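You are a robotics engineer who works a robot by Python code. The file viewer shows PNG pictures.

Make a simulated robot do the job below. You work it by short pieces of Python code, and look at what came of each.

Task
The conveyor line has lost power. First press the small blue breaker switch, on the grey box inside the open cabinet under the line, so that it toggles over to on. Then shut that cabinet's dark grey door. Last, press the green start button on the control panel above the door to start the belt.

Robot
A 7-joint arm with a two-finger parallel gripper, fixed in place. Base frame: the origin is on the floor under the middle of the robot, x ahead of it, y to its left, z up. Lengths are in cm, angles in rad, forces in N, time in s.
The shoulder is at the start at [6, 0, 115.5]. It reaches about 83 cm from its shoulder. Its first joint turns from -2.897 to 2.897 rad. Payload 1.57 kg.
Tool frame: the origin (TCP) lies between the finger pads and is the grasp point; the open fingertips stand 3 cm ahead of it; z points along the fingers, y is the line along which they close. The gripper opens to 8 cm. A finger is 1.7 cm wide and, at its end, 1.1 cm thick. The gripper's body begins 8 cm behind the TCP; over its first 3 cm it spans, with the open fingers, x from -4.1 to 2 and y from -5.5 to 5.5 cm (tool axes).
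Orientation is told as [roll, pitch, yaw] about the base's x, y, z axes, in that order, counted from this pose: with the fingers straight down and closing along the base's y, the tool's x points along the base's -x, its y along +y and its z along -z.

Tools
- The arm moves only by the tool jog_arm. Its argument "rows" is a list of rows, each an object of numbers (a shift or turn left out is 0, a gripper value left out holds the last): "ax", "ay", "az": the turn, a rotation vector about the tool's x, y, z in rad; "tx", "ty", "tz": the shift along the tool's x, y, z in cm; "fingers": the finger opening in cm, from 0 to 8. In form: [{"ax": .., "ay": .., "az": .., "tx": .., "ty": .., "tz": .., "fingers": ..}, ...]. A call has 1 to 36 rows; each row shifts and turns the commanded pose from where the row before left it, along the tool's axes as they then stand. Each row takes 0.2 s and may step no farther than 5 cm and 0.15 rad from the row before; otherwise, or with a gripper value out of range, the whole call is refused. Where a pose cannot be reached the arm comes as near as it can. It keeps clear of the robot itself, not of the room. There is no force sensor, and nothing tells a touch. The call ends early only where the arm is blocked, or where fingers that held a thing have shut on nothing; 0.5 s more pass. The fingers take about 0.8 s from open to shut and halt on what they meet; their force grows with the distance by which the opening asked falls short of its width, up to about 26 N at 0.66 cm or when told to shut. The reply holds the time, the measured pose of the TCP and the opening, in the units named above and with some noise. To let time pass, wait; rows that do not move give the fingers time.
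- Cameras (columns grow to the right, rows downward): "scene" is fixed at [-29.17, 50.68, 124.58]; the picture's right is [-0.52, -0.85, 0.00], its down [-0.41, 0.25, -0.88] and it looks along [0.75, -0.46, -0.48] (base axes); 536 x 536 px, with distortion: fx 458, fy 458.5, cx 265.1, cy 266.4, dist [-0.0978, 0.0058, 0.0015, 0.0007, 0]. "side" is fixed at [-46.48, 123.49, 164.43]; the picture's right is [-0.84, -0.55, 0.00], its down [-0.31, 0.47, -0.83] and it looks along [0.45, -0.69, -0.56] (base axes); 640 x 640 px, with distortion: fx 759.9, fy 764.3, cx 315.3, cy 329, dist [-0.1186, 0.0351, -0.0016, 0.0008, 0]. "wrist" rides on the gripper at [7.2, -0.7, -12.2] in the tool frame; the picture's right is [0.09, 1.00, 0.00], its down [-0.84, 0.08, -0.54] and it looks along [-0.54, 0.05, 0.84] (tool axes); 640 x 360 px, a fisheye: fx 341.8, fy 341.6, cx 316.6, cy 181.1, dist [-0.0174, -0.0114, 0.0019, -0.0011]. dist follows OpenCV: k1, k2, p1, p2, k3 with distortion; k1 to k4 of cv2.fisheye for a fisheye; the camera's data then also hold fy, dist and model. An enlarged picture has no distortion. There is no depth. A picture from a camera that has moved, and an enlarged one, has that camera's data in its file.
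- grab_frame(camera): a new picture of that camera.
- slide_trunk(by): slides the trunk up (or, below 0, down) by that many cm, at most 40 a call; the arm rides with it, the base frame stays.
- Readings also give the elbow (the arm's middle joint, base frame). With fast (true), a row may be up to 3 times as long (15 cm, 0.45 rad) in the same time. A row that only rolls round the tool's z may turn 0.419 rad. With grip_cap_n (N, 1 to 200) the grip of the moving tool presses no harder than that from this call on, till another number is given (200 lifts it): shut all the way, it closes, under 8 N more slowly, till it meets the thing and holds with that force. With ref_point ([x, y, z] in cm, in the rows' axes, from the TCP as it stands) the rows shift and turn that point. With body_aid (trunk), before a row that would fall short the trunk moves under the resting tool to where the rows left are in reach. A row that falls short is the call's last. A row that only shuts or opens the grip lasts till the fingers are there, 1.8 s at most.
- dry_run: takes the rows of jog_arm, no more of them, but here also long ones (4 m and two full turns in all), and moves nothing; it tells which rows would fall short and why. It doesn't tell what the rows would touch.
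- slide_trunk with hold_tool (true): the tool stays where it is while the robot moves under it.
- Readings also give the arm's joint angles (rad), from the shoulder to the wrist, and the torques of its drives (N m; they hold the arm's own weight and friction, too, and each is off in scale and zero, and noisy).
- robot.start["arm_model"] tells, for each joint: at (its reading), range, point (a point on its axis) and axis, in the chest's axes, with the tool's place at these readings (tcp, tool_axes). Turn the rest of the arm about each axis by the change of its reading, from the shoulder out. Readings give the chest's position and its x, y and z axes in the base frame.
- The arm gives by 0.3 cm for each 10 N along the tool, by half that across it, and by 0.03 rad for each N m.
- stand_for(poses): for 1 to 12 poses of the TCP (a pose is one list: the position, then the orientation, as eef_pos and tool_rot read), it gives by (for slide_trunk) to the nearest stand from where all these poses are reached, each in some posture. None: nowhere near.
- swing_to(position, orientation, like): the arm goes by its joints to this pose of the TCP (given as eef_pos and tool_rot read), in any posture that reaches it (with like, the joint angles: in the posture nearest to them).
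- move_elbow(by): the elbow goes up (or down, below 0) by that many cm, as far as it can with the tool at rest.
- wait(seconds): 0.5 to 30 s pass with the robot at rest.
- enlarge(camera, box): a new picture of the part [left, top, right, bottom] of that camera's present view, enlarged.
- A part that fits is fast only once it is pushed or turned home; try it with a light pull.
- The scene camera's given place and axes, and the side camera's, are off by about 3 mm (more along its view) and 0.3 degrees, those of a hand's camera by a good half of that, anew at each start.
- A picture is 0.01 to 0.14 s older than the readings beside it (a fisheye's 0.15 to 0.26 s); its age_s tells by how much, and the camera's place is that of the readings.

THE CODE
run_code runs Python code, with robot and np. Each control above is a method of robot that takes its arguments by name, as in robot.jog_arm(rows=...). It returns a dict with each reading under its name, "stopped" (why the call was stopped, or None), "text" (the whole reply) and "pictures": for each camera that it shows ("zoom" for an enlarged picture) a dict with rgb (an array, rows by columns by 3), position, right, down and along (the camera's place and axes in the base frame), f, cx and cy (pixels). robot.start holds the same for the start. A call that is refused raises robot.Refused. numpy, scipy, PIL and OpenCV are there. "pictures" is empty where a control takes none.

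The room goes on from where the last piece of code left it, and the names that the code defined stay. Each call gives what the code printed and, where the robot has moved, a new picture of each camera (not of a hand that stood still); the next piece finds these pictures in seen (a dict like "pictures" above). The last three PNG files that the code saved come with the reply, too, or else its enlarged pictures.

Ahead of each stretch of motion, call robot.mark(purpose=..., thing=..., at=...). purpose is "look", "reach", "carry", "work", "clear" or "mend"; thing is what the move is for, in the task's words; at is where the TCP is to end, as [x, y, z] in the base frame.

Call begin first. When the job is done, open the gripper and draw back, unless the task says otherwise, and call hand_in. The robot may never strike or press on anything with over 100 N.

Request:
begin()

```text
The code runs in /workdir/runs/start0.
clock: 0.0
eef_pos: [34.56, 35.55, 113.28]
tool_rot: [0.0, 0.001, -0.001]
gripper_width: 8.01
joint angles: [-1.593, 1.773, 1.155, 1.393, -1.712, -2.011, 0.127]
joint torques: [0.24, 11.93, -7.39, -0.55, -0.11, -0.03, 0.02]
elbow: [8.03, 29.05, 122.49]
trunk travel left (down, up): [-53.0, 46.0]
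chest position: [0.01, -0.04, 115.51]
chest axes: [[1.0, -0.0002, 0.0], [0.0002, 1.0, 0.0], [0.0, 0.0, 1.0]]
at 0 s; pictures: scene, wrist, side
```

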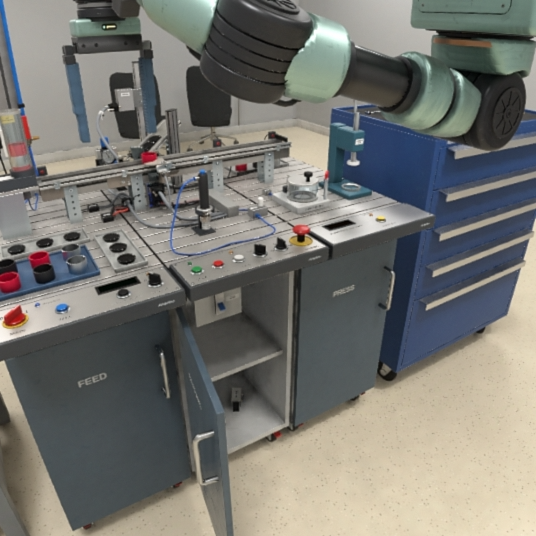

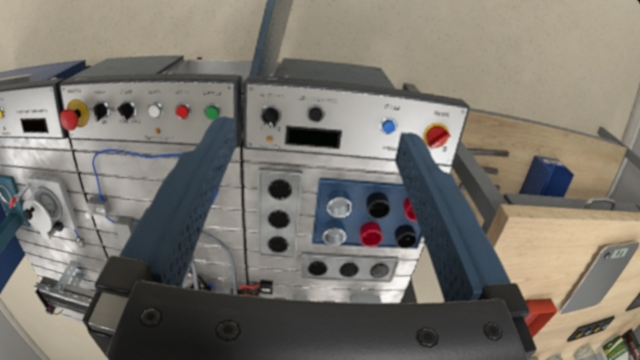

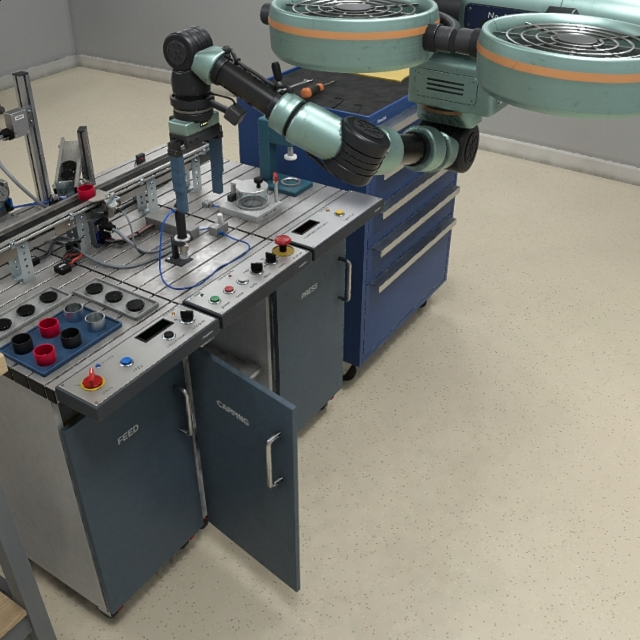

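```python
import json
s=robot.start
print(s.keys())
print(s['arm_model'])
for k,p in s['pictures'].items():
    print(k,{a:(b if a!='rgb' else b.shape) for a,b in p.items()})
from PIL import Image
z1=robot.enlarge(camera='scene',box=[175,265,275,365])
print(z1['text'])
z2=robot.enlarge(camera='scene',box=[150,220,340,410])
z3=robot.enlarge(camera='side',box=[170,240,350,420])
```

```text
dict_keys(['stopped', 'text', 'clock', 'eef_pos', 'tool_rot', 'gripper_width', 'joint angles', 'joint torques', 'elbow', 'trunk travel left (down, up)', 'chest position', 'chest axes', 'pictures', 'arm_model'])
{'at': [-1.59331, 1.77291, 1.15488, 1.3926, -1.71182, -2.0101, 0.12689], 'range': [[-2.86234, 2.86234], [-1.15192, 2.16421], [-2.56563, 2.56563], [0.03491, 2.56563], [-2.86234, 2.86234], [-2.00713, 2.00713], [-3.00197, 3.00197]], 'point': [[6.0, 0.0, 9.0], [6.0, 0.0, 0.0], [5.8, 8.81, 1.81], [8.11, 29.2, 7.22], [16.17, 33.24, 11.69], [34.49, 35.57, 20.36], [34.49, 35.57, 13.36]], 'axis': [[0.0, 0.0, -1.0], [0.9997, 0.0225, 0.0], [-0.022, 0.9794, 0.2008], [0.3998, 0.1927, -0.8961], [0.8979, 0.114, 0.4251], [0.126, -0.992, -0.0002], [-0.0002, 0.0002, -1.0]], 'slides': [False, False, False, False, False, False, False], 'tcp': [34.49, 35.57, -2.14], 'tool_axes': [[-1.0, 0.0004, 0.0002], [0.0004, 1.0, 0.0002], [-0.0002, 0.0002, -1.0]]}
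scene {'position': array([-29.17,  50.68, 124.58]), 'right': array([-0.5236, -0.8519,  0.    ]), 'down': array([-0.411 ,  0.2526, -0.876 ]), 'along': array([ 0.7463, -0.4587, -0.4824]), 'f': 458.0, 'cx': 265.1, 'cy': 266.4, 'fy': 458.5, 'dist': array([-0.0978,  0.0058,  0.0015,  0.0007,  0.    ]), 'model': 'radial', 'age_s': 0.05, 'rgb': (536, 536, 3)}
wrist {'position': array([ 27.19,  34.8 , 125.64]), 'right': array([-9.160e-02,  9.958e-01,  5.000e-04]), 'down': array([0.8371, 0.0767, 0.5418]), 'along': array([ 0.5394,  0.05  , -0.8406]), 'f': 341.8, 'cx': 316.6, 'cy': 181.1, 'fy': 341.6, 'dist': array([-0.0174, -0.0114,  0.0019, -0.0011]), 'model': 'fisheye', 'age_s': 0.224, 'rgb': (360, 640, 3)}
side {'position': array([-46.48, 123.49, 164.43]), 'right': array([-0.8365, -0.548 ,  0.    ]), 'down': array([-0.3075,  0.4693, -0.8278]), 'along': array([ 0.4537, -0.6924, -0.561 ]), 'f': 759.9, 'cx': 315.3, 'cy': 329.0, 'fy': 764.3, 'dist': array([-0.1186,  0.0351, -0.0016,  0.0008,  0.    ]), 'model': 'radial', 'age_s': 0.093, 'rgb': (640, 640, 3)}
5.32 times; it has an f, cx and cy of its own
at 0 s; pictures: 002_zoom.png, 003_zoom.png, 004_zoom.png
```

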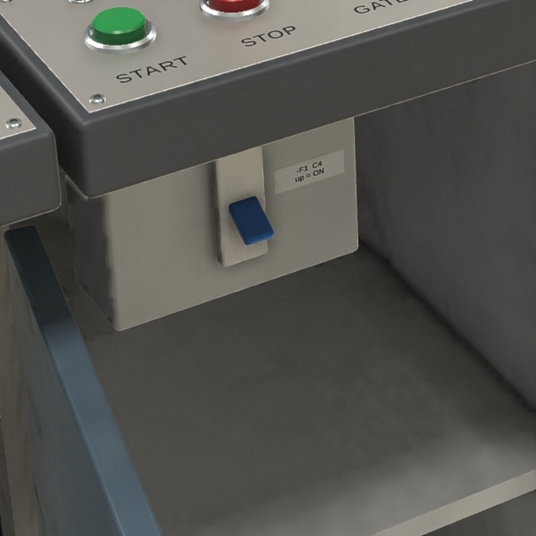

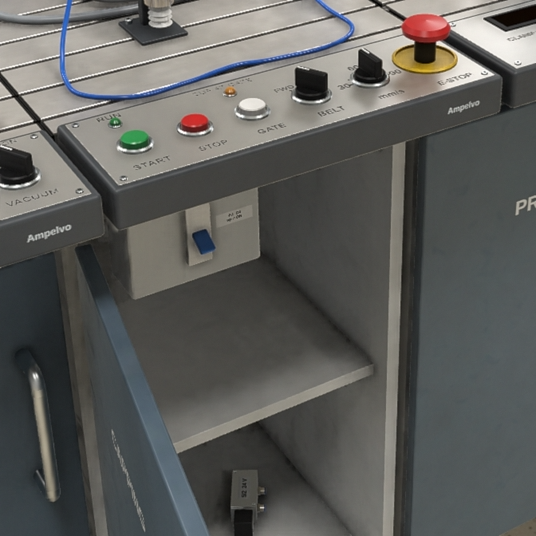

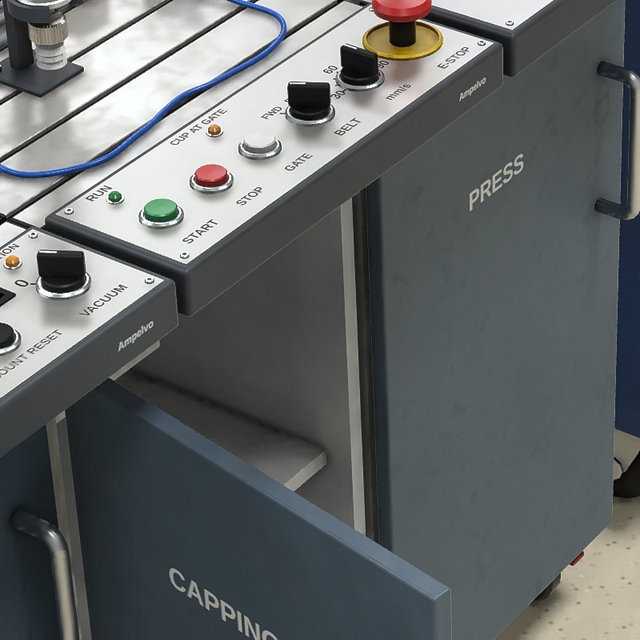

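```python
import cv2
from scipy.spatial.transform import Rotation as Rot
def ray(p,u,v):
    f=p['f'];fy=p.get('fy',f)
    K=np.array([[f,0,p['cx']],[0,fy,p['cy']],[0,0,1.]])
    pt=np.array([[[u,v]]],float)
    m=p.get('model')
    if m=='fisheye': x,y=cv2.fisheye.undistortPoints(pt,K,np.array(p['dist']))[0,0]
    elif m=='radial': x,y=cv2.undistortPoints(pt,K,np.array(p['dist']))[0,0]
    else: x,y=(u-p['cx'])/f,(v-p['cy'])/fy
    d=x*np.array(p['right'])+y*np.array(p['down'])+np.array(p['along'])
    return np.array(p['position'],float),d/np.linalg.norm(d)
def tri(*rs):
    A=np.zeros((3,3));b=np.zeros(3)
    for o,d in rs:
        M=np.eye(3)-np.outer(d,d);A+=M;b+=M@o
    x=np.linalg.solve(A,b)
    return x.round(2),[round(float(np.linalg.norm(np.cross(x-o,d))),2) for o,d in rs]
def proj(p,X):
    X=np.atleast_2d(np.array(X,float))-p['position']
    c=np.stack([X@p['right'],X@p['down'],X@p['along']],1)
    f=p['f'];fy=p.get('fy',f)
    K=np.array([[f,0,p['cx']],[0,fy,p['cy']],[0,0,1.]])
    m=p.get('model')
    if m=='fisheye': return cv2.fisheye.projectPoints(c[:,None],np.zeros(3),np.zeros(3),K,np.array(p['dist']))[0][:,0]
    return cv2.projectPoints(c,np.zeros(3),np.zeros(3),K,np.array(p['dist']) if m=='radial' else None)[0][:,0]
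def hit(r,ax,val):
    o,d=r;return (o+d*(val-o[ax])/d[ax]).round(2)
Z1=z1['pictures']['zoom'];Z2=z2['pictures']['zoom'];Z3=z3['pictures']['zoom']
print({a:(b if a!='rgb' else b.shape) for a,b in Z1.items()})
P=s['pictures'];SC=P['scene'];SI=P['side'];W=P['wrist']
for n,a,b in [('green',(134,138),(161,209)),('red',(194,122),(211,174)),('white',(252,105),(259,141)),('estop',(426,22),(403,0)),('screwFL',(123,179),(185,256)),('screwFR',(484,73),(482,43)),('screwBL',(76,129),(69,211)),('shelfR',(373,364),(326,452)),('panelbotL',(117,229),(189,316)),('panelbotR',(500,111),(500,84)),('doorhingetop',(82,246),(107,379))]:
    print(n,tri(ray(Z2,*a),ray(Z3,*b)))
print('green',tri(ray(Z2,134,138),ray(Z3,161,209),ray(W,211.5,112)))
z4=robot.enlarge(camera='scene',box=[150,370,310,530]);Z4=z4['pictures']['zoom']
z5=robot.enlarge(camera='side',box=[170,330,330,490]);Z5=z5['pictures']['zoom']
z6=robot.enlarge(camera='wrist',box=[150,0,330,150]);Z6=z6['pictures']['zoom']
```

```text
{'position': array([-29.17,  50.68, 124.58]), 'right': array([-0.5236, -0.8519,  0.    ]), 'down': array([-0.411 ,  0.2526, -0.876 ]), 'along': array([ 0.7463, -0.4587, -0.4824]), 'f': 2436.0, 'cx': 483.3, 'cy': 7.9, 'age_s': 0.05, 'rgb': (536, 536, 3)}
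green (array([46.7 , 20.35, 79.38]), [0.21, 0.21])
red (array([46.74, 15.49, 79.33]), [0.18, 0.18])
white (array([46.86, 10.54, 79.27]), [0.24, 0.24])
estop (array([47.13, -5.67, 82.18]), [0.35, 0.35])
screwFL (array([42.79, 22.96, 78.77]), [0.18, 0.18])
screwFR (array([42.82, -8.56, 78.78]), [0.22, 0.22])
screwBL (array([51.94, 22.76, 78.53]), [0.06, 0.06])
shelfR (array([58.34, -9.05, 37.82]), [0.28, 0.28])
panelbotL (array([41.88, 24.08, 75.49]), [0.2, 0.2])
panelbotR (array([ 42.58, -10.33,  74.9 ]), [0.23, 0.23])
doorhingetop (array([48.56, 24.63, 69.54]), [0.94, 0.94])
green (array([46.03, 20.85, 79.81]), [0.34, 0.22, 0.15])
at 0 s; pictures: 005_zoom.png, 006_zoom.png, 007_zoom.png
```

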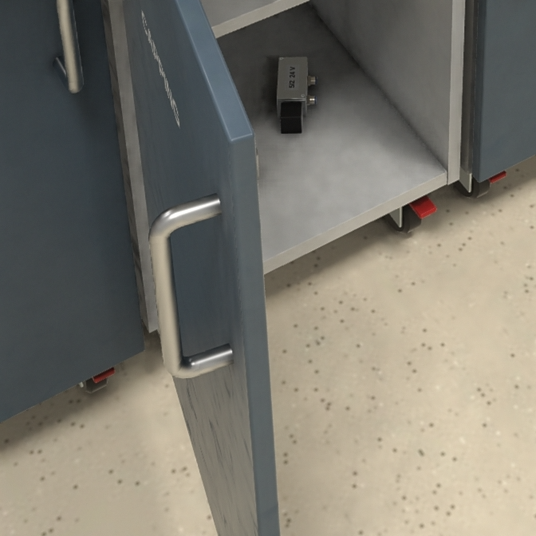

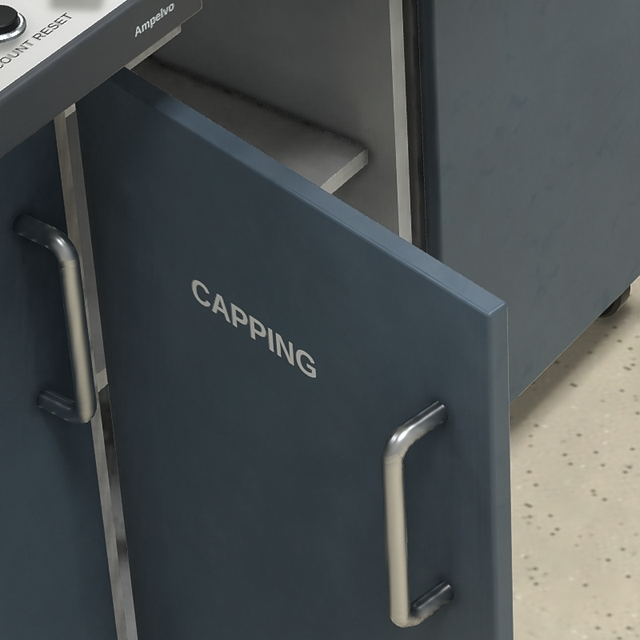

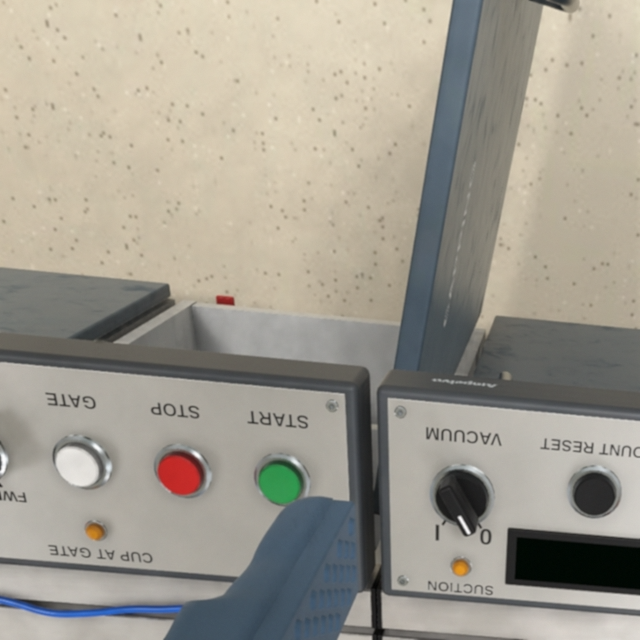

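```python
for n,a,b in [('door top outer',(231,140),(490,316)),('door top inner',(253,134),(506,303)),('handle top root',(219,205),(441,411)),('handle bot root',(230,354),(449,593))]:
    print(n,tri(ray(Z4,*a),ray(Z5,*b)))
for n,a,b,c in [('green',(134,138),(161,209),(280,484)),('red',(194,122),(211,174),(179,474)),('white',(252,105),(259,141),(78,466)),('screwFL',(123,179),(185,256),(333,405)),('lamp',(230,90),(214,128),(95,531))]:
    print(n,tri(ray(Z2,*a),ray(Z3,*b),ray(Z6,*c)),tri(ray(Z2,*a),ray(Z6,*c)),tri(ray(Z3,*b),ray(Z6,*c)))
print('cab floor corner',tri(ray(Z4,448,172),ray(Z6,192,305)))
for z in (68,69,70,71):
    print(z,[hit(ray(Z6,*a),2,z) for a in [(452,0),(483,0),(395,368),(420,368)]], hit(ray(Z1,6,232),2,z),hit(ray(Z1,35,226),2,z),hit(ray(Z5,107,80),2,z))
print('press door',[hit(ray(Z6,*a),2,z) for a in [(170,284),(170,298)] for z in (6,8)],[hit(ray(Z4,478,181),2,z) for z in (6,8)],tri(ray(Z6,170,284),ray(Z4,478,181)))
for x in (56,60,64,68,72,76,80):
    print(x,[hit(ray(Z1,*a),0,x) for a in [(257,233),(118,331),(358,250),(243,203)]])
print('shelf back corner',hit(ray(Z1,360,240),2,38),hit(ray(Z1,536,415),2,38))
```

```text
door top outer (array([20.88, 29.2 , 66.93]), [0.2, 0.2])
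door top inner (array([20.68, 28.03, 66.98]), [0.15, 0.15])
handle top root (array([24.52, 28.65, 58.31]), [0.13, 0.13])
handle bot root (array([24.46, 28.7 , 45.19]), [0.23, 0.23])
green (array([46.18, 20.83, 79.73]), [0.37, 0.16, 0.23]) (array([46.02, 20.86, 80.  ]), [0.28, 0.28]) (array([46.17, 21.01, 79.66]), [0.06, 0.06])
red (array([46.17, 16.01, 79.71]), [0.33, 0.15, 0.19]) (array([46.  , 16.05, 79.93]), [0.25, 0.25]) (array([46.14, 16.21, 79.68]), [0.01, 0.01])
white (array([46.22, 11.17, 79.69]), [0.4, 0.19, 0.22]) (array([46.03, 11.23, 79.96]), [0.3, 0.3]) (array([46.2 , 11.37, 79.62]), [0.01, 0.01])
screwFL (array([42.22, 23.47, 79.19]), [0.36, 0.14, 0.23]) (array([42.09, 23.49, 79.42]), [0.28, 0.28]) (array([42.2 , 23.68, 79.16]), [0.05, 0.05])
lamp (array([49.72, 11.23, 79.49]), [0.41, 0.17, 0.25]) (array([49.5 , 11.29, 79.73]), [0.32, 0.32]) (array([49.63, 11.54, 79.54]), [0.0, 0.0])
cab floor corner (array([54.27, -7.61, 11.81]), [0.41, 0.41])
68 [array([25.69, 27.74, 68.  ]), array([25.55, 29.21, 68.  ]), array([43.38, 24.7 , 68.  ]), array([43.24, 26.12, 68.  ])] [52.34 23.69 68.  ] [52.13 22.5  68.  ] [48.88 25.5  68.  ]
69 [array([25.72, 27.86, 69.  ]), array([25.58, 29.31, 69.  ]), array([43.09, 24.87, 69.  ]), array([42.97, 26.27, 69.  ])] [50.9  24.17 69.  ] [50.69 23.   69.  ] [47.89 26.51 69.  ]
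70 [array([25.74, 27.98, 70.  ]), array([25.61, 29.41, 70.  ]), array([42.81, 25.05, 70.  ]), array([42.69, 26.43, 70.  ])] [49.46 24.65 70.  ] [49.26 23.5  70.  ] [46.9  27.53 70.  ]
71 [array([25.77, 28.1 , 71.  ]), array([25.64, 29.5 , 71.  ]), array([42.53, 25.22, 71.  ]), array([42.41, 26.58, 71.  ])] [48.02 25.12 71.  ] [47.82 24.   71.  ] [45.91 28.55 71.  ]
press door [array([ 53.66, -11.53,   6.  ]), array([ 53.22, -10.76,   8.  ]), array([ 55.2 , -11.75,   6.  ]), array([ 54.73, -10.97,   8.  ])] [array([ 55.92, -13.06,   6.  ]), array([ 54.48, -11.98,   8.  ])] (array([ 52.52, -10.08,  10.77]), [0.39, 0.39])
56 [array([56.  , 10.6 , 61.19]), array([56.  , 17.79, 58.4 ]), array([56.  ,  5.35, 58.36]), array([56.  , 11.22, 63.06])]
60 [array([60.  ,  8.72, 58.22]), array([60.  , 16.25, 55.29]), array([60.  ,  3.22, 55.25]), array([60.  ,  9.37, 60.18])]
64 [array([64.  ,  6.84, 55.24]), array([64.  , 14.7 , 52.18]), array([64.  ,  1.09, 52.14]), array([64.  ,  7.52, 57.29])]
68 [array([68.  ,  4.95, 52.26]), array([68.  , 13.16, 49.07]), array([68.  , -1.03, 49.03]), array([68.  ,  5.66, 54.4 ])]
72 [array([72.  ,  3.07, 49.29]), array([72.  , 11.61, 45.96]), array([72.  , -3.16, 45.92]), array([72.  ,  3.81, 51.51])]
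76 [array([76.  ,  1.19, 46.31]), array([76.  , 10.07, 42.85]), array([76.  , -5.29, 42.81]), array([76.  ,  1.96, 48.62])]
80 [array([80.  , -0.69, 43.33]), array([80.  ,  8.53, 39.75]), array([80.  , -7.42, 39.7 ]), array([80.  ,  0.1 , 45.73])]
shelf back corner [83.08 -9.22 38.  ] [62.57 -9.2  38.  ]
at 0 s; pictures: none, as the robot has not moved
```

```python
a=robot.enlarge(camera='scene',box=[200,285,240,325])['pictures']['zoom'];Z7=a
Image.fromarray(a['rgb']).save('a.png')
Image.fromarray(SC['rgb']).resize((1072,1072),Image.LANCZOS).save('b.png')
Image.fromarray(SI['rgb']).resize((1280,1280),Image.LANCZOS).save('c.png')
```

```text
at 0 s; pictures: a.png, b.png, c.png
```

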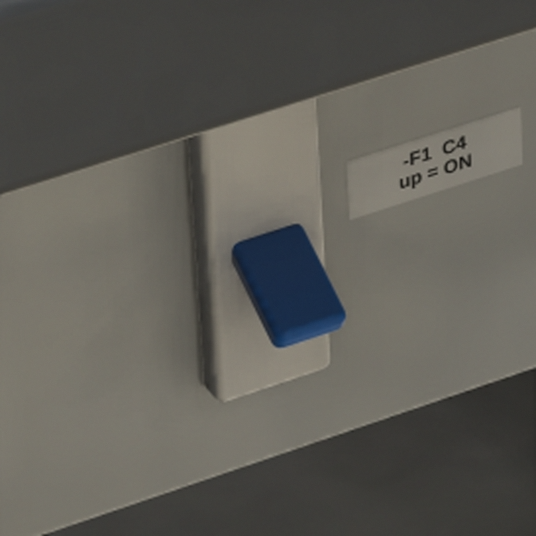

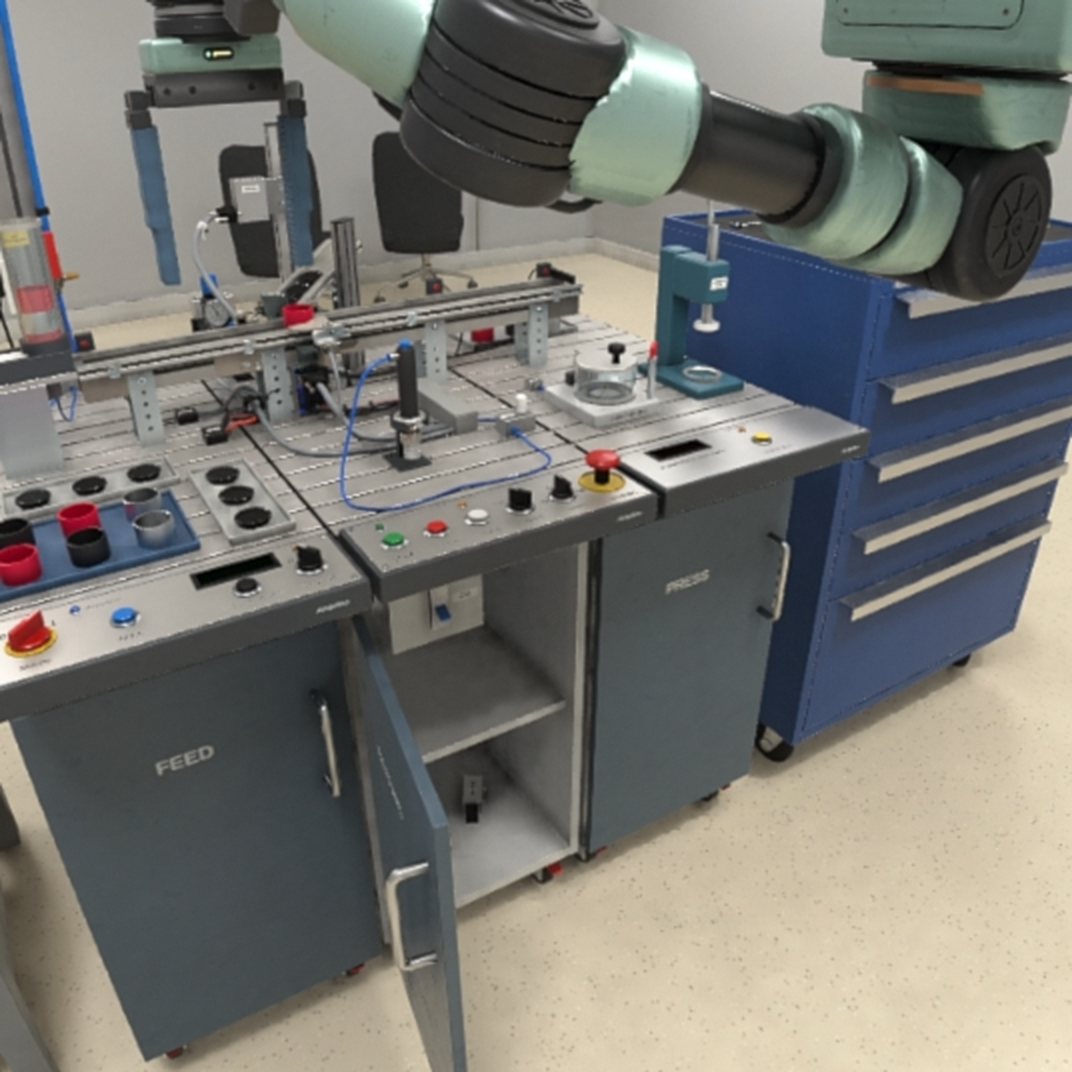

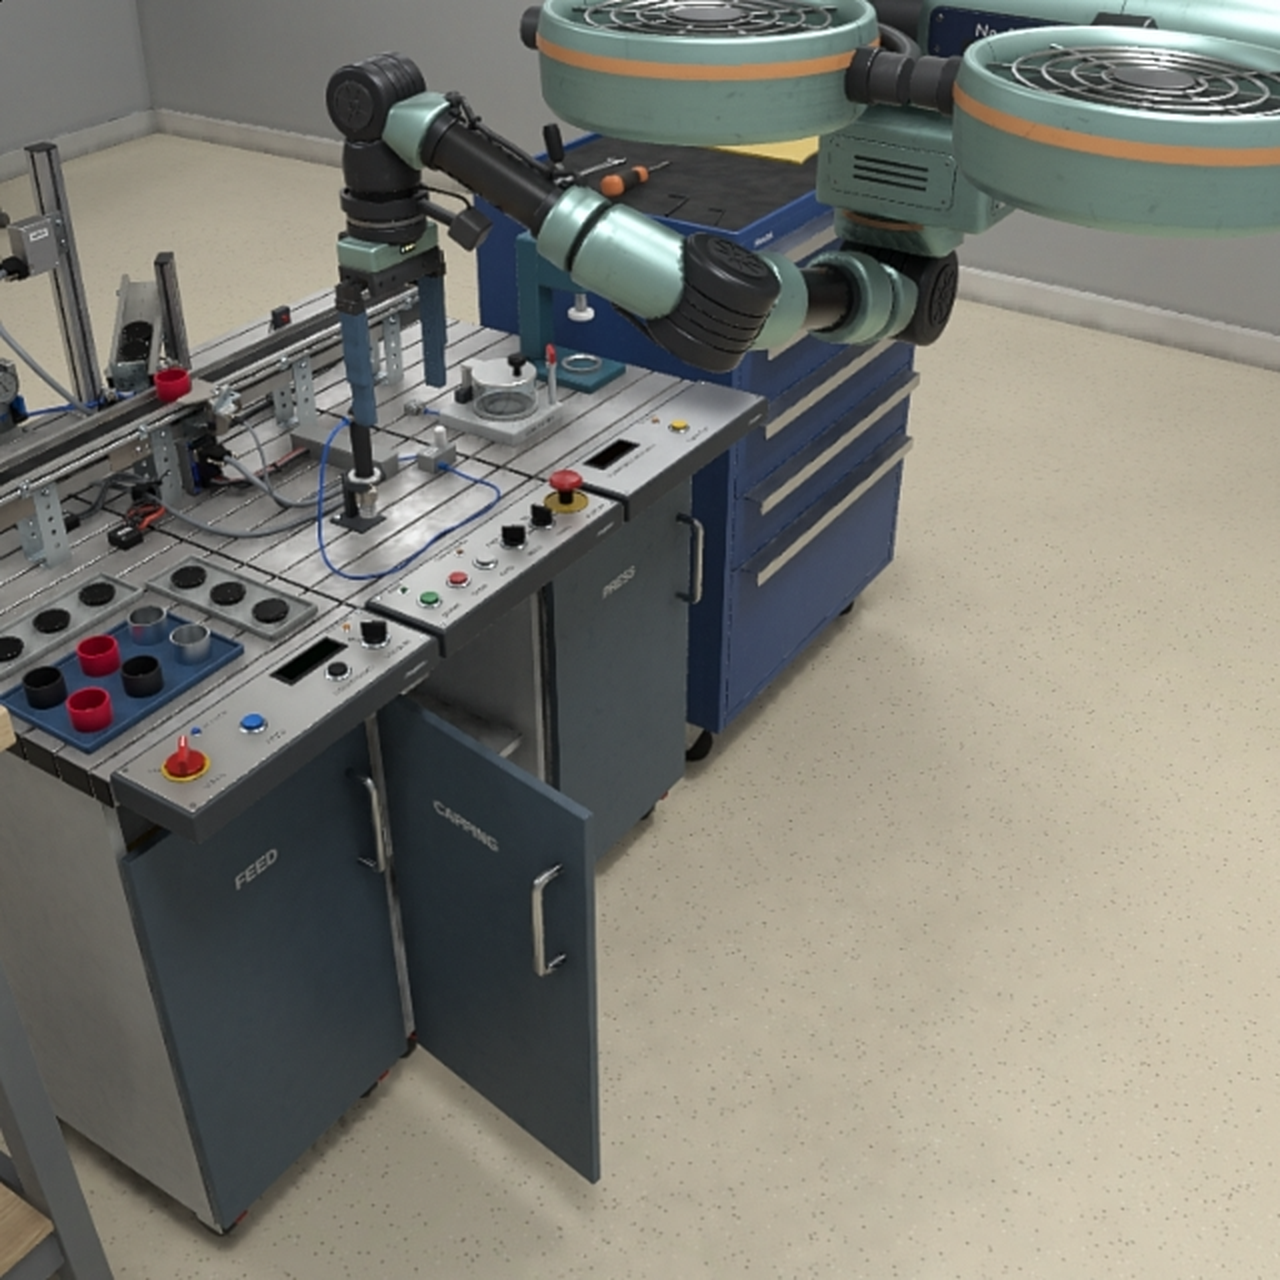

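```python
for z in (135,140,144,148,152):
    print(z,hit(ray(SI,355,7),2,z),hit(ray(SI,575,39),2,z),hit(ray(SI,270,10),2,z))
print('blue cab top corner',tri(ray(SC,441,140),ray(SI,371,118)))
print('side hinge bottom',[hit(ray(SI,208,519),2,z) for z in (9,10,11)],[hit(ray(SI,297,591),2,z) for z in (9,10,11)])
AM=s['arm_model'];q0=np.array(AM['at']);AX=np.array(AM['axis']);AX/=np.linalg.norm(AX,axis=1)[:,None];PT=np.array(AM['point']);RG=np.array(AM['range'])
def fk(q,h=115.5):
    R=np.eye(3);t=np.zeros(3);pts=[];axs=[]
    for i in range(7):
        pts.append(R@PT[i]+t);axs.append(R@AX[i])
        Ri=Rot.from_rotvec(AX[i]*(q[i]-q0[i])).as_matrix()
        t=t+R@(PT[i]-Ri@PT[i]);R=R@Ri
    off=np.array([0,0,h])
    return R@np.array(AM['tcp'])+t+off,R@np.array(AM['tool_axes']).T,np.array(pts)+off,np.array(axs)
R0=np.diag([-1.,1,-1])
def rpy2R(r): return Rot.from_euler('xyz',r).as_matrix()@R0
def R2rpy(R): return Rot.from_matrix(R@R0.T).as_euler('xyz')
def ik(p,R,q,h,n=100):
    q=np.array(q,float)
    for _ in range(n):
        pp,RR,pts,axs=fk(q,h)
        e=np.r_[(p-pp)/30,Rot.from_matrix(R@RR.T).as_rotvec()]
        if np.linalg.norm(e)<1e-4:break
        J=np.vstack([np.cross(axs,pp-pts).T/30,axs.T])
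        dq=J.T@np.linalg.solve(J@J.T+1e-3*np.eye(6),e)
        dq*=min(1,0.3/np.abs(dq).max())
        q=np.clip(q+dq,RG[:,0],RG[:,1])
    return q,np.linalg.norm(e)
np.set_printoptions(precision=2,suppress=True,linewidth=160)
print(fk(np.zeros(7))[:3])
for rpy in ([0,-np.pi/2+0.01,0],[0,-1.3,0],[0,-1.9,np.pi]):
    print(rpy,rpy2R(rpy).T)
    for x,y,z in [(40,8,58),(57,8.7,57),(65,5,52),(77,0,43)]:
        print((x,y,z),robot.stand_for(poses=[[x,y,z]+list(rpy)])['text'])
```

```text
135 [ 31.02  -8.66 135.  ] [-11.93  -8.49 135.  ] [ 43.05   2.53 135.  ]
140 [ 17.85  13.79 140.  ] [-17.8   13.94 140.  ] [ 27.84  23.08 140.  ]
144 [  7.32  31.75 144.  ] [-22.49  31.87 144.  ] [ 15.67  39.52 144.  ]
148 [ -3.22  49.71 148.  ] [-27.19  49.81 148.  ] [  3.5   55.96 148.  ]
152 [-13.75  67.68 152.  ] [-31.89  67.75 152.  ] [ -8.67  72.4  152.  ]
blue cab top corner (array([ 54.58, -59.45,  94.53]), [0.15, 0.15])
side hinge bottom [array([53.72, 23.22,  9.  ]), array([53.08, 23.87, 10.  ]), array([52.43, 24.51, 11.  ])] [array([20.71, 29.14,  9.  ]), array([20.28, 29.75, 10.  ]), array([19.85, 30.36, 11.  ])]
(array([ 6.01, -0.  , 33.  ]), array([[-1., -0.,  0.],
       [-0.,  1., -0.],
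       [-0., -0., -1.]]), array([[  6.  ,   0.  , 124.5 ],
       [  6.  ,   0.  , 115.5 ],
       [  6.  ,   0.  , 106.5 ],
       [  9.03,  -0.  ,  85.5 ],
       [  6.01,   0.  ,  75.9 ],
       [  6.  ,   0.  ,  55.5 ],
       [  6.01,   0.  ,  48.5 ]]))
[0, -1.5607963267948965, 0] [[-0.01  0.   -1.  ]
 [ 0.    1.    0.  ]
 [ 1.    0.   -0.01]]
(40, 8, 58) by: -20.0
(57, 8.7, 57) by: -20.0
(65, 5, 52) by: -40.0
(77, 0, 43) by: -50.0
[0, -1.3, 0] [[-0.27  0.   -0.96]
 [ 0.    1.    0.  ]
 [ 0.96  0.   -0.27]]
(40, 8, 58) by: -10.0
(57, 8.7, 57) by: -20.0
(65, 5, 52) by: -30.0
(77, 0, 43) by: -50.0
[0, -1.9, 3.141592653589793] [[-0.32  0.   -0.95]
 [-0.   -1.    0.  ]
 [-0.95  0.    0.32]]
(40, 8, 58) by: None
(57, 8.7, 57) by: None
(65, 5, 52) by: None
(77, 0, 43) by: None
at 0 s; pictures: scene, wrist, side
```

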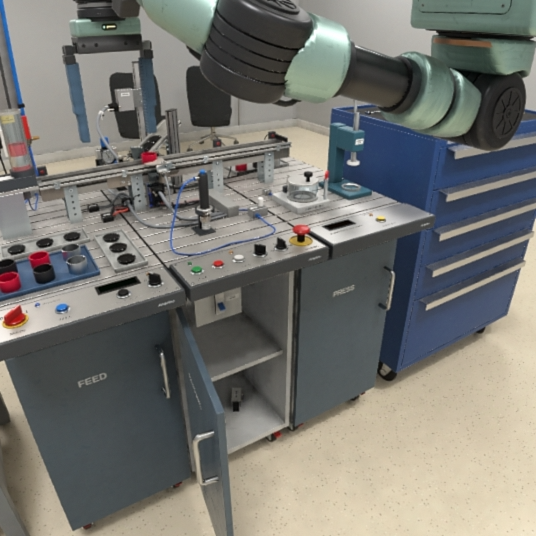

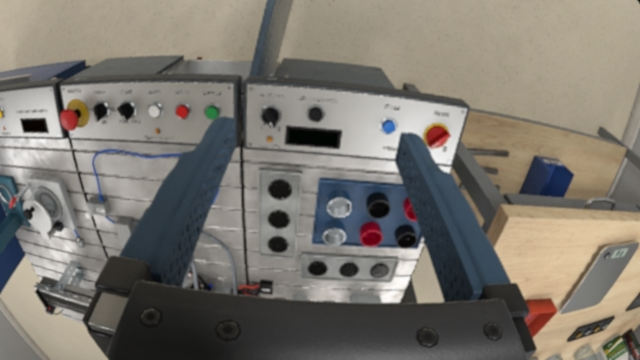

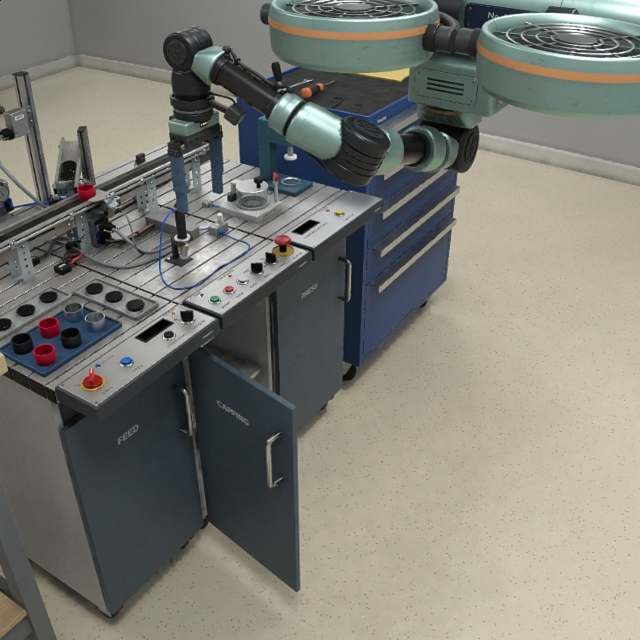

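```python
from scipy.spatial.transform import Slerp
from scipy.interpolate import PchipInterpolator, CubicSpline
def mkrows(p,R,poses,fing=None):
    rows=[]
    for i,(pn,Rn) in enumerate(poses):
        t=R.T@(pn-p);a=Rot.from_matrix(R.T@Rn).as_rotvec()
        r=dict(tx=t[0],ty=t[1],tz=t[2],ax=a[0],ay=a[1],az=a[2])
        r={k:float(v) for k,v in r.items()}
        if fing is not None: r['fingers']=float(fing[i] if np.ndim(fing) else fing)
        rows.append(r);p,R=pn,Rn
    return rows
def ease(n,k=0.25):
    t=(np.arange(n)+.5)/n
    v=np.minimum(1,np.minimum(t/k,(1-t)/k));c=np.cumsum(v);return c/c[-1]
def pose(r): return np.array(r['eef_pos'],float),rpy2R(r['tool_rot'])
robot.mark(purpose='reach',thing='small blue breaker switch',at=[34.5,35.5,78.3])
r=robot.slide_trunk(by=-35);print(r['text'])
p,R=pose(r)
Rf=rpy2R([0,-1.45,0])
u=ease(18)
cs=CubicSpline([0,.35,.7,1],[p,[33.5,22,75.5],[35,10.5,65.5],[41,7,55]],bc_type='natural')
sl=Slerp([0,1],Rot.from_matrix([R,Rf]))
poses=[(cs(x),sl(x).as_matrix()) for x in u]
rows=mkrows(p,R,poses,fing=np.clip(8-np.arange(1,19)*1.0,0,8))
q=np.array(r['joint angles']);h=r['chest position'][2]
for pp,RR in poses:
    q,e=ik(pp,RR,q,h);pts=fk(q,h)[2]
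    print(pp,'tip',pp+RR[:,2]*3,'cam',pp+RR@[9,0,-12],'el',pts[3],'wr',pts[5],q,round(e,3))
d=robot.dry_run(rows=rows);print(d)
```

```text
clock: 4.9
eef_pos: [34.53, 35.47, 78.42]
tool_rot: [0.0, 0.001, -0.001]
gripper_width: 8.01
joint angles: [-1.592, 1.772, 1.152, 1.391, -1.709, -2.014, 0.127]
joint torques: [-0.54, 12.05, -6.81, -0.42, -0.1, 0.05, 0.0]
elbow: [7.96, 29.16, 87.98]
trunk travel left (down, up): [-18.0, 81.0]
chest position: [0.1, -0.02, 80.65]
chest axes: [[1.0, 0.0, 0.0], [0.0, 1.0, 0.0], [0.0, 0.0, 1.0]]
[34.5  35.15 78.39] tip [34.53 35.15 75.39] cam [25.37 35.16 90.29] el [ 7.83 29.28 87.6 ] wr [ 34.25  35.16 100.89] [-1.6   1.76  1.14  1.42 -1.71 -2.    0.11] 0.0
[34.41 34.21 78.31] tip [34.55 34.21 75.31] cam [24.86 34.22 89.88] el [ 6.9  29.44 87.12] wr [ 33.36  34.21 100.78] [-1.63  1.74  1.12  1.49 -1.73 -1.98  0.07] 0.0
[34.26 32.63 78.15] tip [34.57 32.63 75.17] cam [24.04 32.64 89.13] el [ 5.47 29.62 86.27] wr [ 31.87  32.64 100.53] [-1.68  1.71  1.08  1.6  -1.75 -1.94  0.  ] 0.0
[34.05 30.43 77.88] tip [34.62 30.42 74.94] cam [22.96 30.43 87.98] el [ 3.66 29.75 84.99] wr [29.82 30.43 99.98] [-1.74  1.66  1.04  1.75 -1.76 -1.88 -0.08] 0.0
[33.82 27.59 77.38] tip [34.69 27.59 74.51] cam [21.71 27.6  86.23] el [ 1.62 29.73 83.15] wr [27.24 27.59 98.9 ] [-1.8   1.6   0.99  1.92 -1.76 -1.81 -0.17] 0.0
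[33.63 24.75 76.6 ] tip [34.81 24.75 73.84] cam [20.64 24.76 84.1 ] el [-0.15 29.52 81.04] wr [24.79 24.75 97.29] [-1.86  1.53  0.96  2.09 -1.74 -1.73 -0.26] 0.0
[33.5  21.91 75.45] tip [34.96 21.9  72.84] cam [19.78 21.91 81.53] el [-1.7  29.08 78.59] wr [22.5  21.91 95.08] [-1.91  1.44  0.95  2.26 -1.7  -1.64 -0.34] 0.0
[33.45 19.08 73.88] tip [35.19 19.08 71.43] cam [19.16 19.09 78.45] el [-3.05 28.33 75.7 ] wr [20.42 19.09 92.22] [-1.96  1.35  0.98  2.43 -1.62 -1.56 -0.41] 0.0
[33.54 16.37 71.93] tip [35.53 16.37 69.68] cam [18.85 16.38 74.95] el [-4.22 27.1  72.26] wr [18.82 17.01 88.89] [-2.02  1.24  1.05  2.57 -1.49 -1.49 -0.46] 0.033
[33.84 13.89 69.7 ] tip [36.06 13.89 67.68] cam [18.91 13.9  71.14] el [-5.81 24.54 67.71] wr [18.46 18.73 84.62] [-2.12  1.09  1.2   2.57 -1.29 -1.42 -0.46] 0.256
[34.4  11.75 67.29] tip [36.82 11.75 65.51] cam [19.4  11.76 67.12] el [-8.43 19.06 62.27] wr [17.63 19.39 77.44] [-2.35  0.91  1.53  2.57 -1.04 -1.34 -0.35] 0.469
[35.29 10.06 64.77] tip [37.89 10.06 63.26] cam [20.4  10.07 63.  ] el [-12.18  12.36  60.02] wr [16.04 17.19 69.46] [-2.67  0.86  2.    2.57 -0.78 -1.14 -0.2 ] 0.603
[36.53  8.86 62.21] tip [39.27  8.86 60.99] cam [21.9   8.86 58.86] el [-13.48   9.14  59.53] wr [15.91 13.21 64.87] [-2.8   0.86  2.34  2.57 -0.56 -0.9  -0.1 ] 0.51
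[38.01  8.01 59.63] tip [40.87  8.01 58.71] cam [23.83  8.01 54.73] el [-12.87   7.63  58.4 ] wr [16.85  9.66 63.03] [-2.84  0.82  2.54  2.57 -0.41 -0.67 -0.05] 0.254
[39.29  7.52 57.61] tip [42.21  7.52 56.93] cam [25.56  7.52 51.55] el [-12.44  10.5   59.23] wr [17.41  7.81 62.48] [-2.7   0.86  2.57  2.57 -0.12 -0.46 -0.32] 0.025
[40.23  7.22 56.16] tip [43.19  7.22 55.66] cam [26.89  7.22 49.3 ] el [-11.69  12.25  59.53] wr [18.13  7.86 60.23] [-2.61  0.88  2.57  2.49  0.23 -0.34 -0.65] 0.052
[40.81  7.06 55.29] tip [43.78  7.06 54.89] cam [27.72  7.06 47.96] el [-10.98  13.34  59.6 ] wr [18.66  7.86 58.65] [-2.55  0.88  2.57  2.43  0.52 -0.31 -0.94] 0.064
[41.  7. 55.] tip [43.98  7.   54.64] cam [28.    7.   47.51] el [-10.4   14.71  60.06] wr [18.81  7.54 57.98] [-2.49  0.9   2.57  2.41  0.72 -0.33 -1.16] 0.044
{'stopped': None, 'text': "would fall short: row 3, 4, 5, 6, 7, 8, 9, 10, 11 (row 3: the arm would meet the robot's body; short by 0.8 cm and 0.035 rad; another posture of the arm reaches the last pose; with body_aid the robot looks for a place from which the rows are in reach)", 'would fall short': "row 3, 4, 5, 6, 7, 8, 9, 10, 11 (row 3: the arm would meet the robot's body; short by 0.8 cm and 0.035 rad; another posture of the arm reaches the last pose; with body_aid the robot looks for a place from which the rows are in reach)", 'pictures': {}}
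at 5 s; pictures: scene, wrist, side
```

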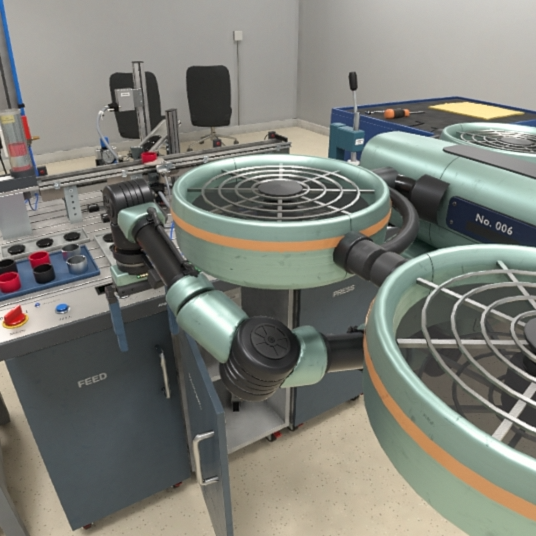

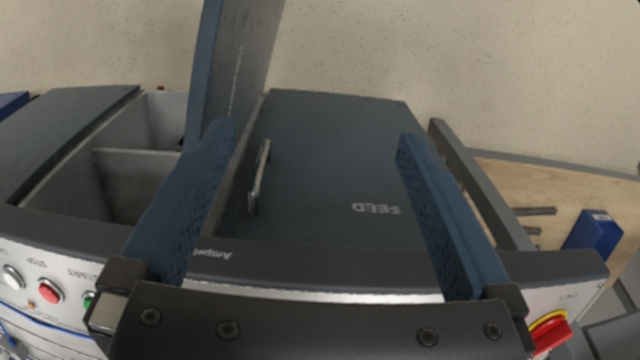

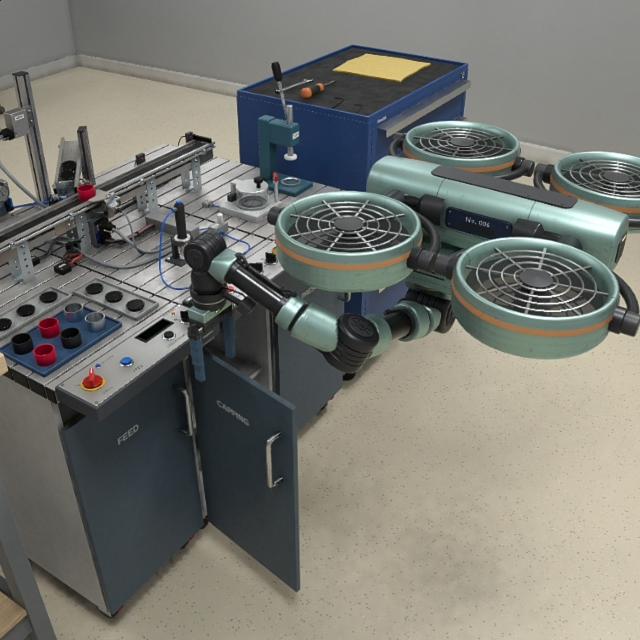

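```python
W2=seen['wrist']
print('duct',tri(ray(SC,281,187),ray(SI,348,222)))
print('shelf corner',tri(ray(W2,93,151),ray(Z2,373,364),ray(Z3,326,452)))
print('floor corner',tri(ray(W2,146,93),ray(Z4,448,172)))
def sdbox(X,lo,hi):
    c=(np.array(lo)+hi)/2;e=(np.array(hi)-lo)/2;d=np.abs(X-c)-e
    return np.linalg.norm(np.maximum(d,0),axis=-1)+np.minimum(d.max(-1),0)
HG=np.array([53.0,23.3])
def doorsd(X,ang):
    d=np.array([np.cos(ang),np.sin(ang)]);n=np.array([d[1],-d[0]])
    L=np.c_[(X[:,:2]-HG)@d,(X[:,:2]-HG)@n,X[:,2]]
    return sdbox(L,[0,-.8,10],[33.3,.8,67.5]),sdbox(L,[28.3,0,44.5],[30.3,5.2,59.5])
ENV={'panel':([41.3,-46,75],[60,60,80]),'top':([52,-46,67],[120,60,79]),'right':([52,-46,8],[120,-7.5,70]),'left':([52,23,8],[120,60,70]),'shelf':([57.5,-9,36],[120,24,38.5]),'feedhandle':([47.5,28,44],[53,31,60]),'estop':([44,-8,79],[49,-3,83.5]),'knob':([44.5,28,79],[48,32,82.5])}
HAND=[([0,0,z],1.3) for z in (2,0,-2,-4,-6)]+[([x,y,-9.5],1.8) for x in(-2.6,.5) for y in(-4,0,4)]+[([0,0,z],4.5) for z in (-14,-18,-22.5)]+[([7.5,-.7,-13],2.8)]
def spheres(p,R,q=None,h=None):
    X=[p+R@np.array(a) for a,_ in HAND];rad=[b for _,b in HAND]
    if q is not None:
        pts=fk(q,h)[2]
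        for t in np.linspace(0,1,7): X.append(pts[3]*(1-t)+pts[5]*t);rad.append(7-3*t)
    return np.array(X),np.array(rad)
def clear(p,R,ang,q=None,h=None):
    X,rad=spheres(p,R,q,h)
    o={k:(sdbox(X,*b)-rad).min() for k,b in ENV.items()}
    a,b=doorsd(X,ang);o['door']=(a-rad).min();o['handle']=(b-rad).min()
    return [(k,round(float(o[k]),1)) for k in sorted(o,key=o.get)[:2]]
A0=np.radians(170.5)
def plan(keys,n,k=0.25):
    keys=np.array(keys,float)
    d=np.maximum(np.linalg.norm(np.diff(keys[:,:3],axis=0),axis=1)/4,np.linalg.norm(np.diff(keys[:,3:],axis=0),axis=1)/0.15)
    t=np.r_[0,np.cumsum(d)];t/=t[-1]
    f=PchipInterpolator(t,keys)
    return [(f(x)[:3],rpy2R(f(x)[3:])) for x in ease(n,k)]
def show(poses,q,h,ang):
    for pp,RR in poses:
        q,e=ik(pp,RR,q,h);pts=fk(q,h)[2]
        print(pp,'el',pts[3],'wr',pts[5],q,round(e,3),clear(pp,RR,ang,q,h))
    return q
keys=[[*p,0,0,0],[35,25,74,0,0,0],[35.3,15,67,0,-.1,0],[37,9,57,0,-.6,0],[44,7,53,0,-1.45,0]]
poses=plan(keys,22,0.18)
rows=mkrows(p,R,poses,fing=np.clip(8-np.arange(1,23)*1.0,0,8))
show(poses,np.array(r['joint angles']),h,A0)
print(robot.dry_run(rows=rows)['text'])
```

```text
duct (array([ 12.91,  22.7 , 107.15]), [0.06, 0.06])
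shelf corner (array([58.23, -8.82, 37.86]), [0.29, 0.4, 0.19])
floor corner (array([55.41, -8.63, 10.08]), [0.28, 0.28])
[34.55 35.07 78.29] el [ 8.01 29.25 87.71] wr [ 34.55  35.07 100.79] [-1.6   1.77  1.15  1.42 -1.72 -2.01  0.11] 0.0 [('panel', 5.4), ('knob', 7.3)]
[34.61 33.86 77.9 ] el [ 7.78 29.33 87.41] wr [ 34.61  33.87 100.4 ] [-1.6   1.76  1.15  1.47 -1.73 -2.    0.06] 0.0 [('panel', 5.4), ('knob', 7.0)]
[34.71 31.89 77.17] el [ 7.5  29.46 86.91] wr [34.7  31.89 99.67] [-1.61  1.74  1.15  1.56 -1.75 -1.99 -0.02] 0.0 [('panel', 5.3), ('knob', 6.5)]
[34.83 29.19 76.05] el [ 7.31 29.61 86.22] wr [34.83 29.19 98.55] [-1.62  1.72  1.15  1.67 -1.77 -1.97 -0.12] 0.0 [('panel', 5.0), ('door', 5.5)]
[34.95 26.22 74.64] el [ 7.37 29.73 85.47] wr [34.95 26.23 97.14] [-1.62  1.69  1.15  1.78 -1.79 -1.95 -0.23] 0.0 [('panel', 3.8), ('door', 3.8)]
[35.05 23.32 73.08] el [ 7.61 29.83 84.72] wr [34.98 23.32 95.58] [-1.61  1.67  1.17  1.89 -1.8  -1.92 -0.34] 0.0 [('panel', 2.7), ('door', 2.9)]
[35.12 20.35 71.3 ] el [ 7.83 29.93 83.8 ] wr [34.62 20.36 93.8 ] [-1.6   1.64  1.19  2.   -1.79 -1.87 -0.44] 0.0 [('panel', 2.1), ('door', 4.1)]
[35.18 17.57 69.34] el [ 8.04 30.01 82.73] wr [33.96 17.57 91.81] [-1.6   1.6   1.21  2.11 -1.76 -1.81 -0.54] 0.0 [('panel', 2.2), ('door', 6.5)]
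[35.28 15.24 67.26] el [ 8.19 30.06 81.52] wr [33.15 15.24 89.66] [-1.59  1.57  1.25  2.21 -1.7  -1.75 -0.63] 0.0 [('panel', 2.5), ('door', 8.7)]
[35.49 13.31 64.78] el [ 7.77 30.09 79.77] wr [31.77 13.32 86.97] [-1.61  1.52  1.31  2.31 -1.6  -1.67 -0.69] 0.0 [('panel', 3.0), ('door', 8.8)]
[35.87 11.52 61.83] el [ 6.4  29.94 77.13] wr [29.43 11.52 83.39] [-1.66  1.44  1.41  2.44 -1.41 -1.57 -0.76] 0.0 [('panel', 4.8), ('door', 7.8)]
[36.35 10.05 59.07] el [ 4.31 29.37 74.04] wr [26.81 10.05 79.45] [-1.73  1.35  1.56  2.55 -1.14 -1.46 -0.8 ] 0.0 [('door', 6.8), ('panel', 6.9)]
[36.91  9.09 57.18] el [ 1.76 28.32 71.21] wr [25.65 10.42 75.45] [-1.82  1.27  1.73  2.57 -0.87 -1.35 -0.81] 0.098 [('door', 6.7), ('panel', 9.0)]
[37.54  8.58 56.19] el [-0.71 27.05 69.13] wr [24.37 10.57 72.12] [-1.92  1.21  1.88  2.57 -0.64 -1.24 -0.79] 0.159 [('door', 7.2), ('panel', 10.7)]
[38.3   8.13 55.31] el [-2.96 25.42 67.13] wr [22.89 10.   68.96] [-2.01  1.15  2.04  2.57 -0.42 -1.11 -0.78] 0.166 [('door', 8.9), ('panel', 12.2)]
[39.21  7.75 54.54] el [-4.81 23.51 65.17] wr [21.5   8.83 66.39] [-2.1   1.09  2.19  2.57 -0.2  -0.97 -0.78] 0.109 [('door', 11.0), ('panel', 13.5)]
[40.23  7.44 53.9 ] el [-6.31 21.31 63.22] wr [20.43  7.44 64.59] [-2.18  1.02  2.32  2.57 -0.   -0.81 -0.79] 0.0 [('door', 12.4), ('panel', 14.7)]
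[41.37  7.2  53.42] el [-7.45 18.75 61.24] wr [20.4   7.21 61.57] [-2.28  0.95  2.42  2.49  0.17 -0.64 -0.8 ] 0.0 [('door', 12.6), ('top', 15.5)]
[42.47  7.07 53.14] el [-8.03 16.11 59.37] wr [20.74  7.07 58.95] [-2.37  0.87  2.49  2.41  0.31 -0.48 -0.83] 0.0 [('door', 12.6), ('top', 15.0)]
[43.31  7.01 53.03] el [-8.16 13.93 57.96] wr [21.18  7.02 57.13] [-2.45  0.8   2.54  2.34  0.41 -0.37 -0.84] 0.0 [('door', 12.6), ('top', 14.5)]
[43.82  7.   53.  ] el [-8.09 12.51 57.11] wr [21.53  7.01 56.06] [-2.5   0.76  2.57  2.3   0.46 -0.29 -0.86] 0.0 [('door', 12.5), ('top', 14.3)]
[44.  7. 53.] el [-7.98 12.37 56.97] wr [21.68  7.09 55.74] [-2.51  0.75  2.57  2.29  0.52 -0.28 -0.9 ] 0.007 [('door', 12.5), ('top', 14.2)]
would fall short: row 13, 14, 15, 16, 17, 18, 19, 20 (row 13: joint 4 at its end (1 is at the shoulder); short by 1.8 cm and 0.122 rad; another posture of the arm reaches the last pose; with body_aid the robot looks for a place from which the rows are in reach)
at 5 s; pictures: scene, wrist, side
```

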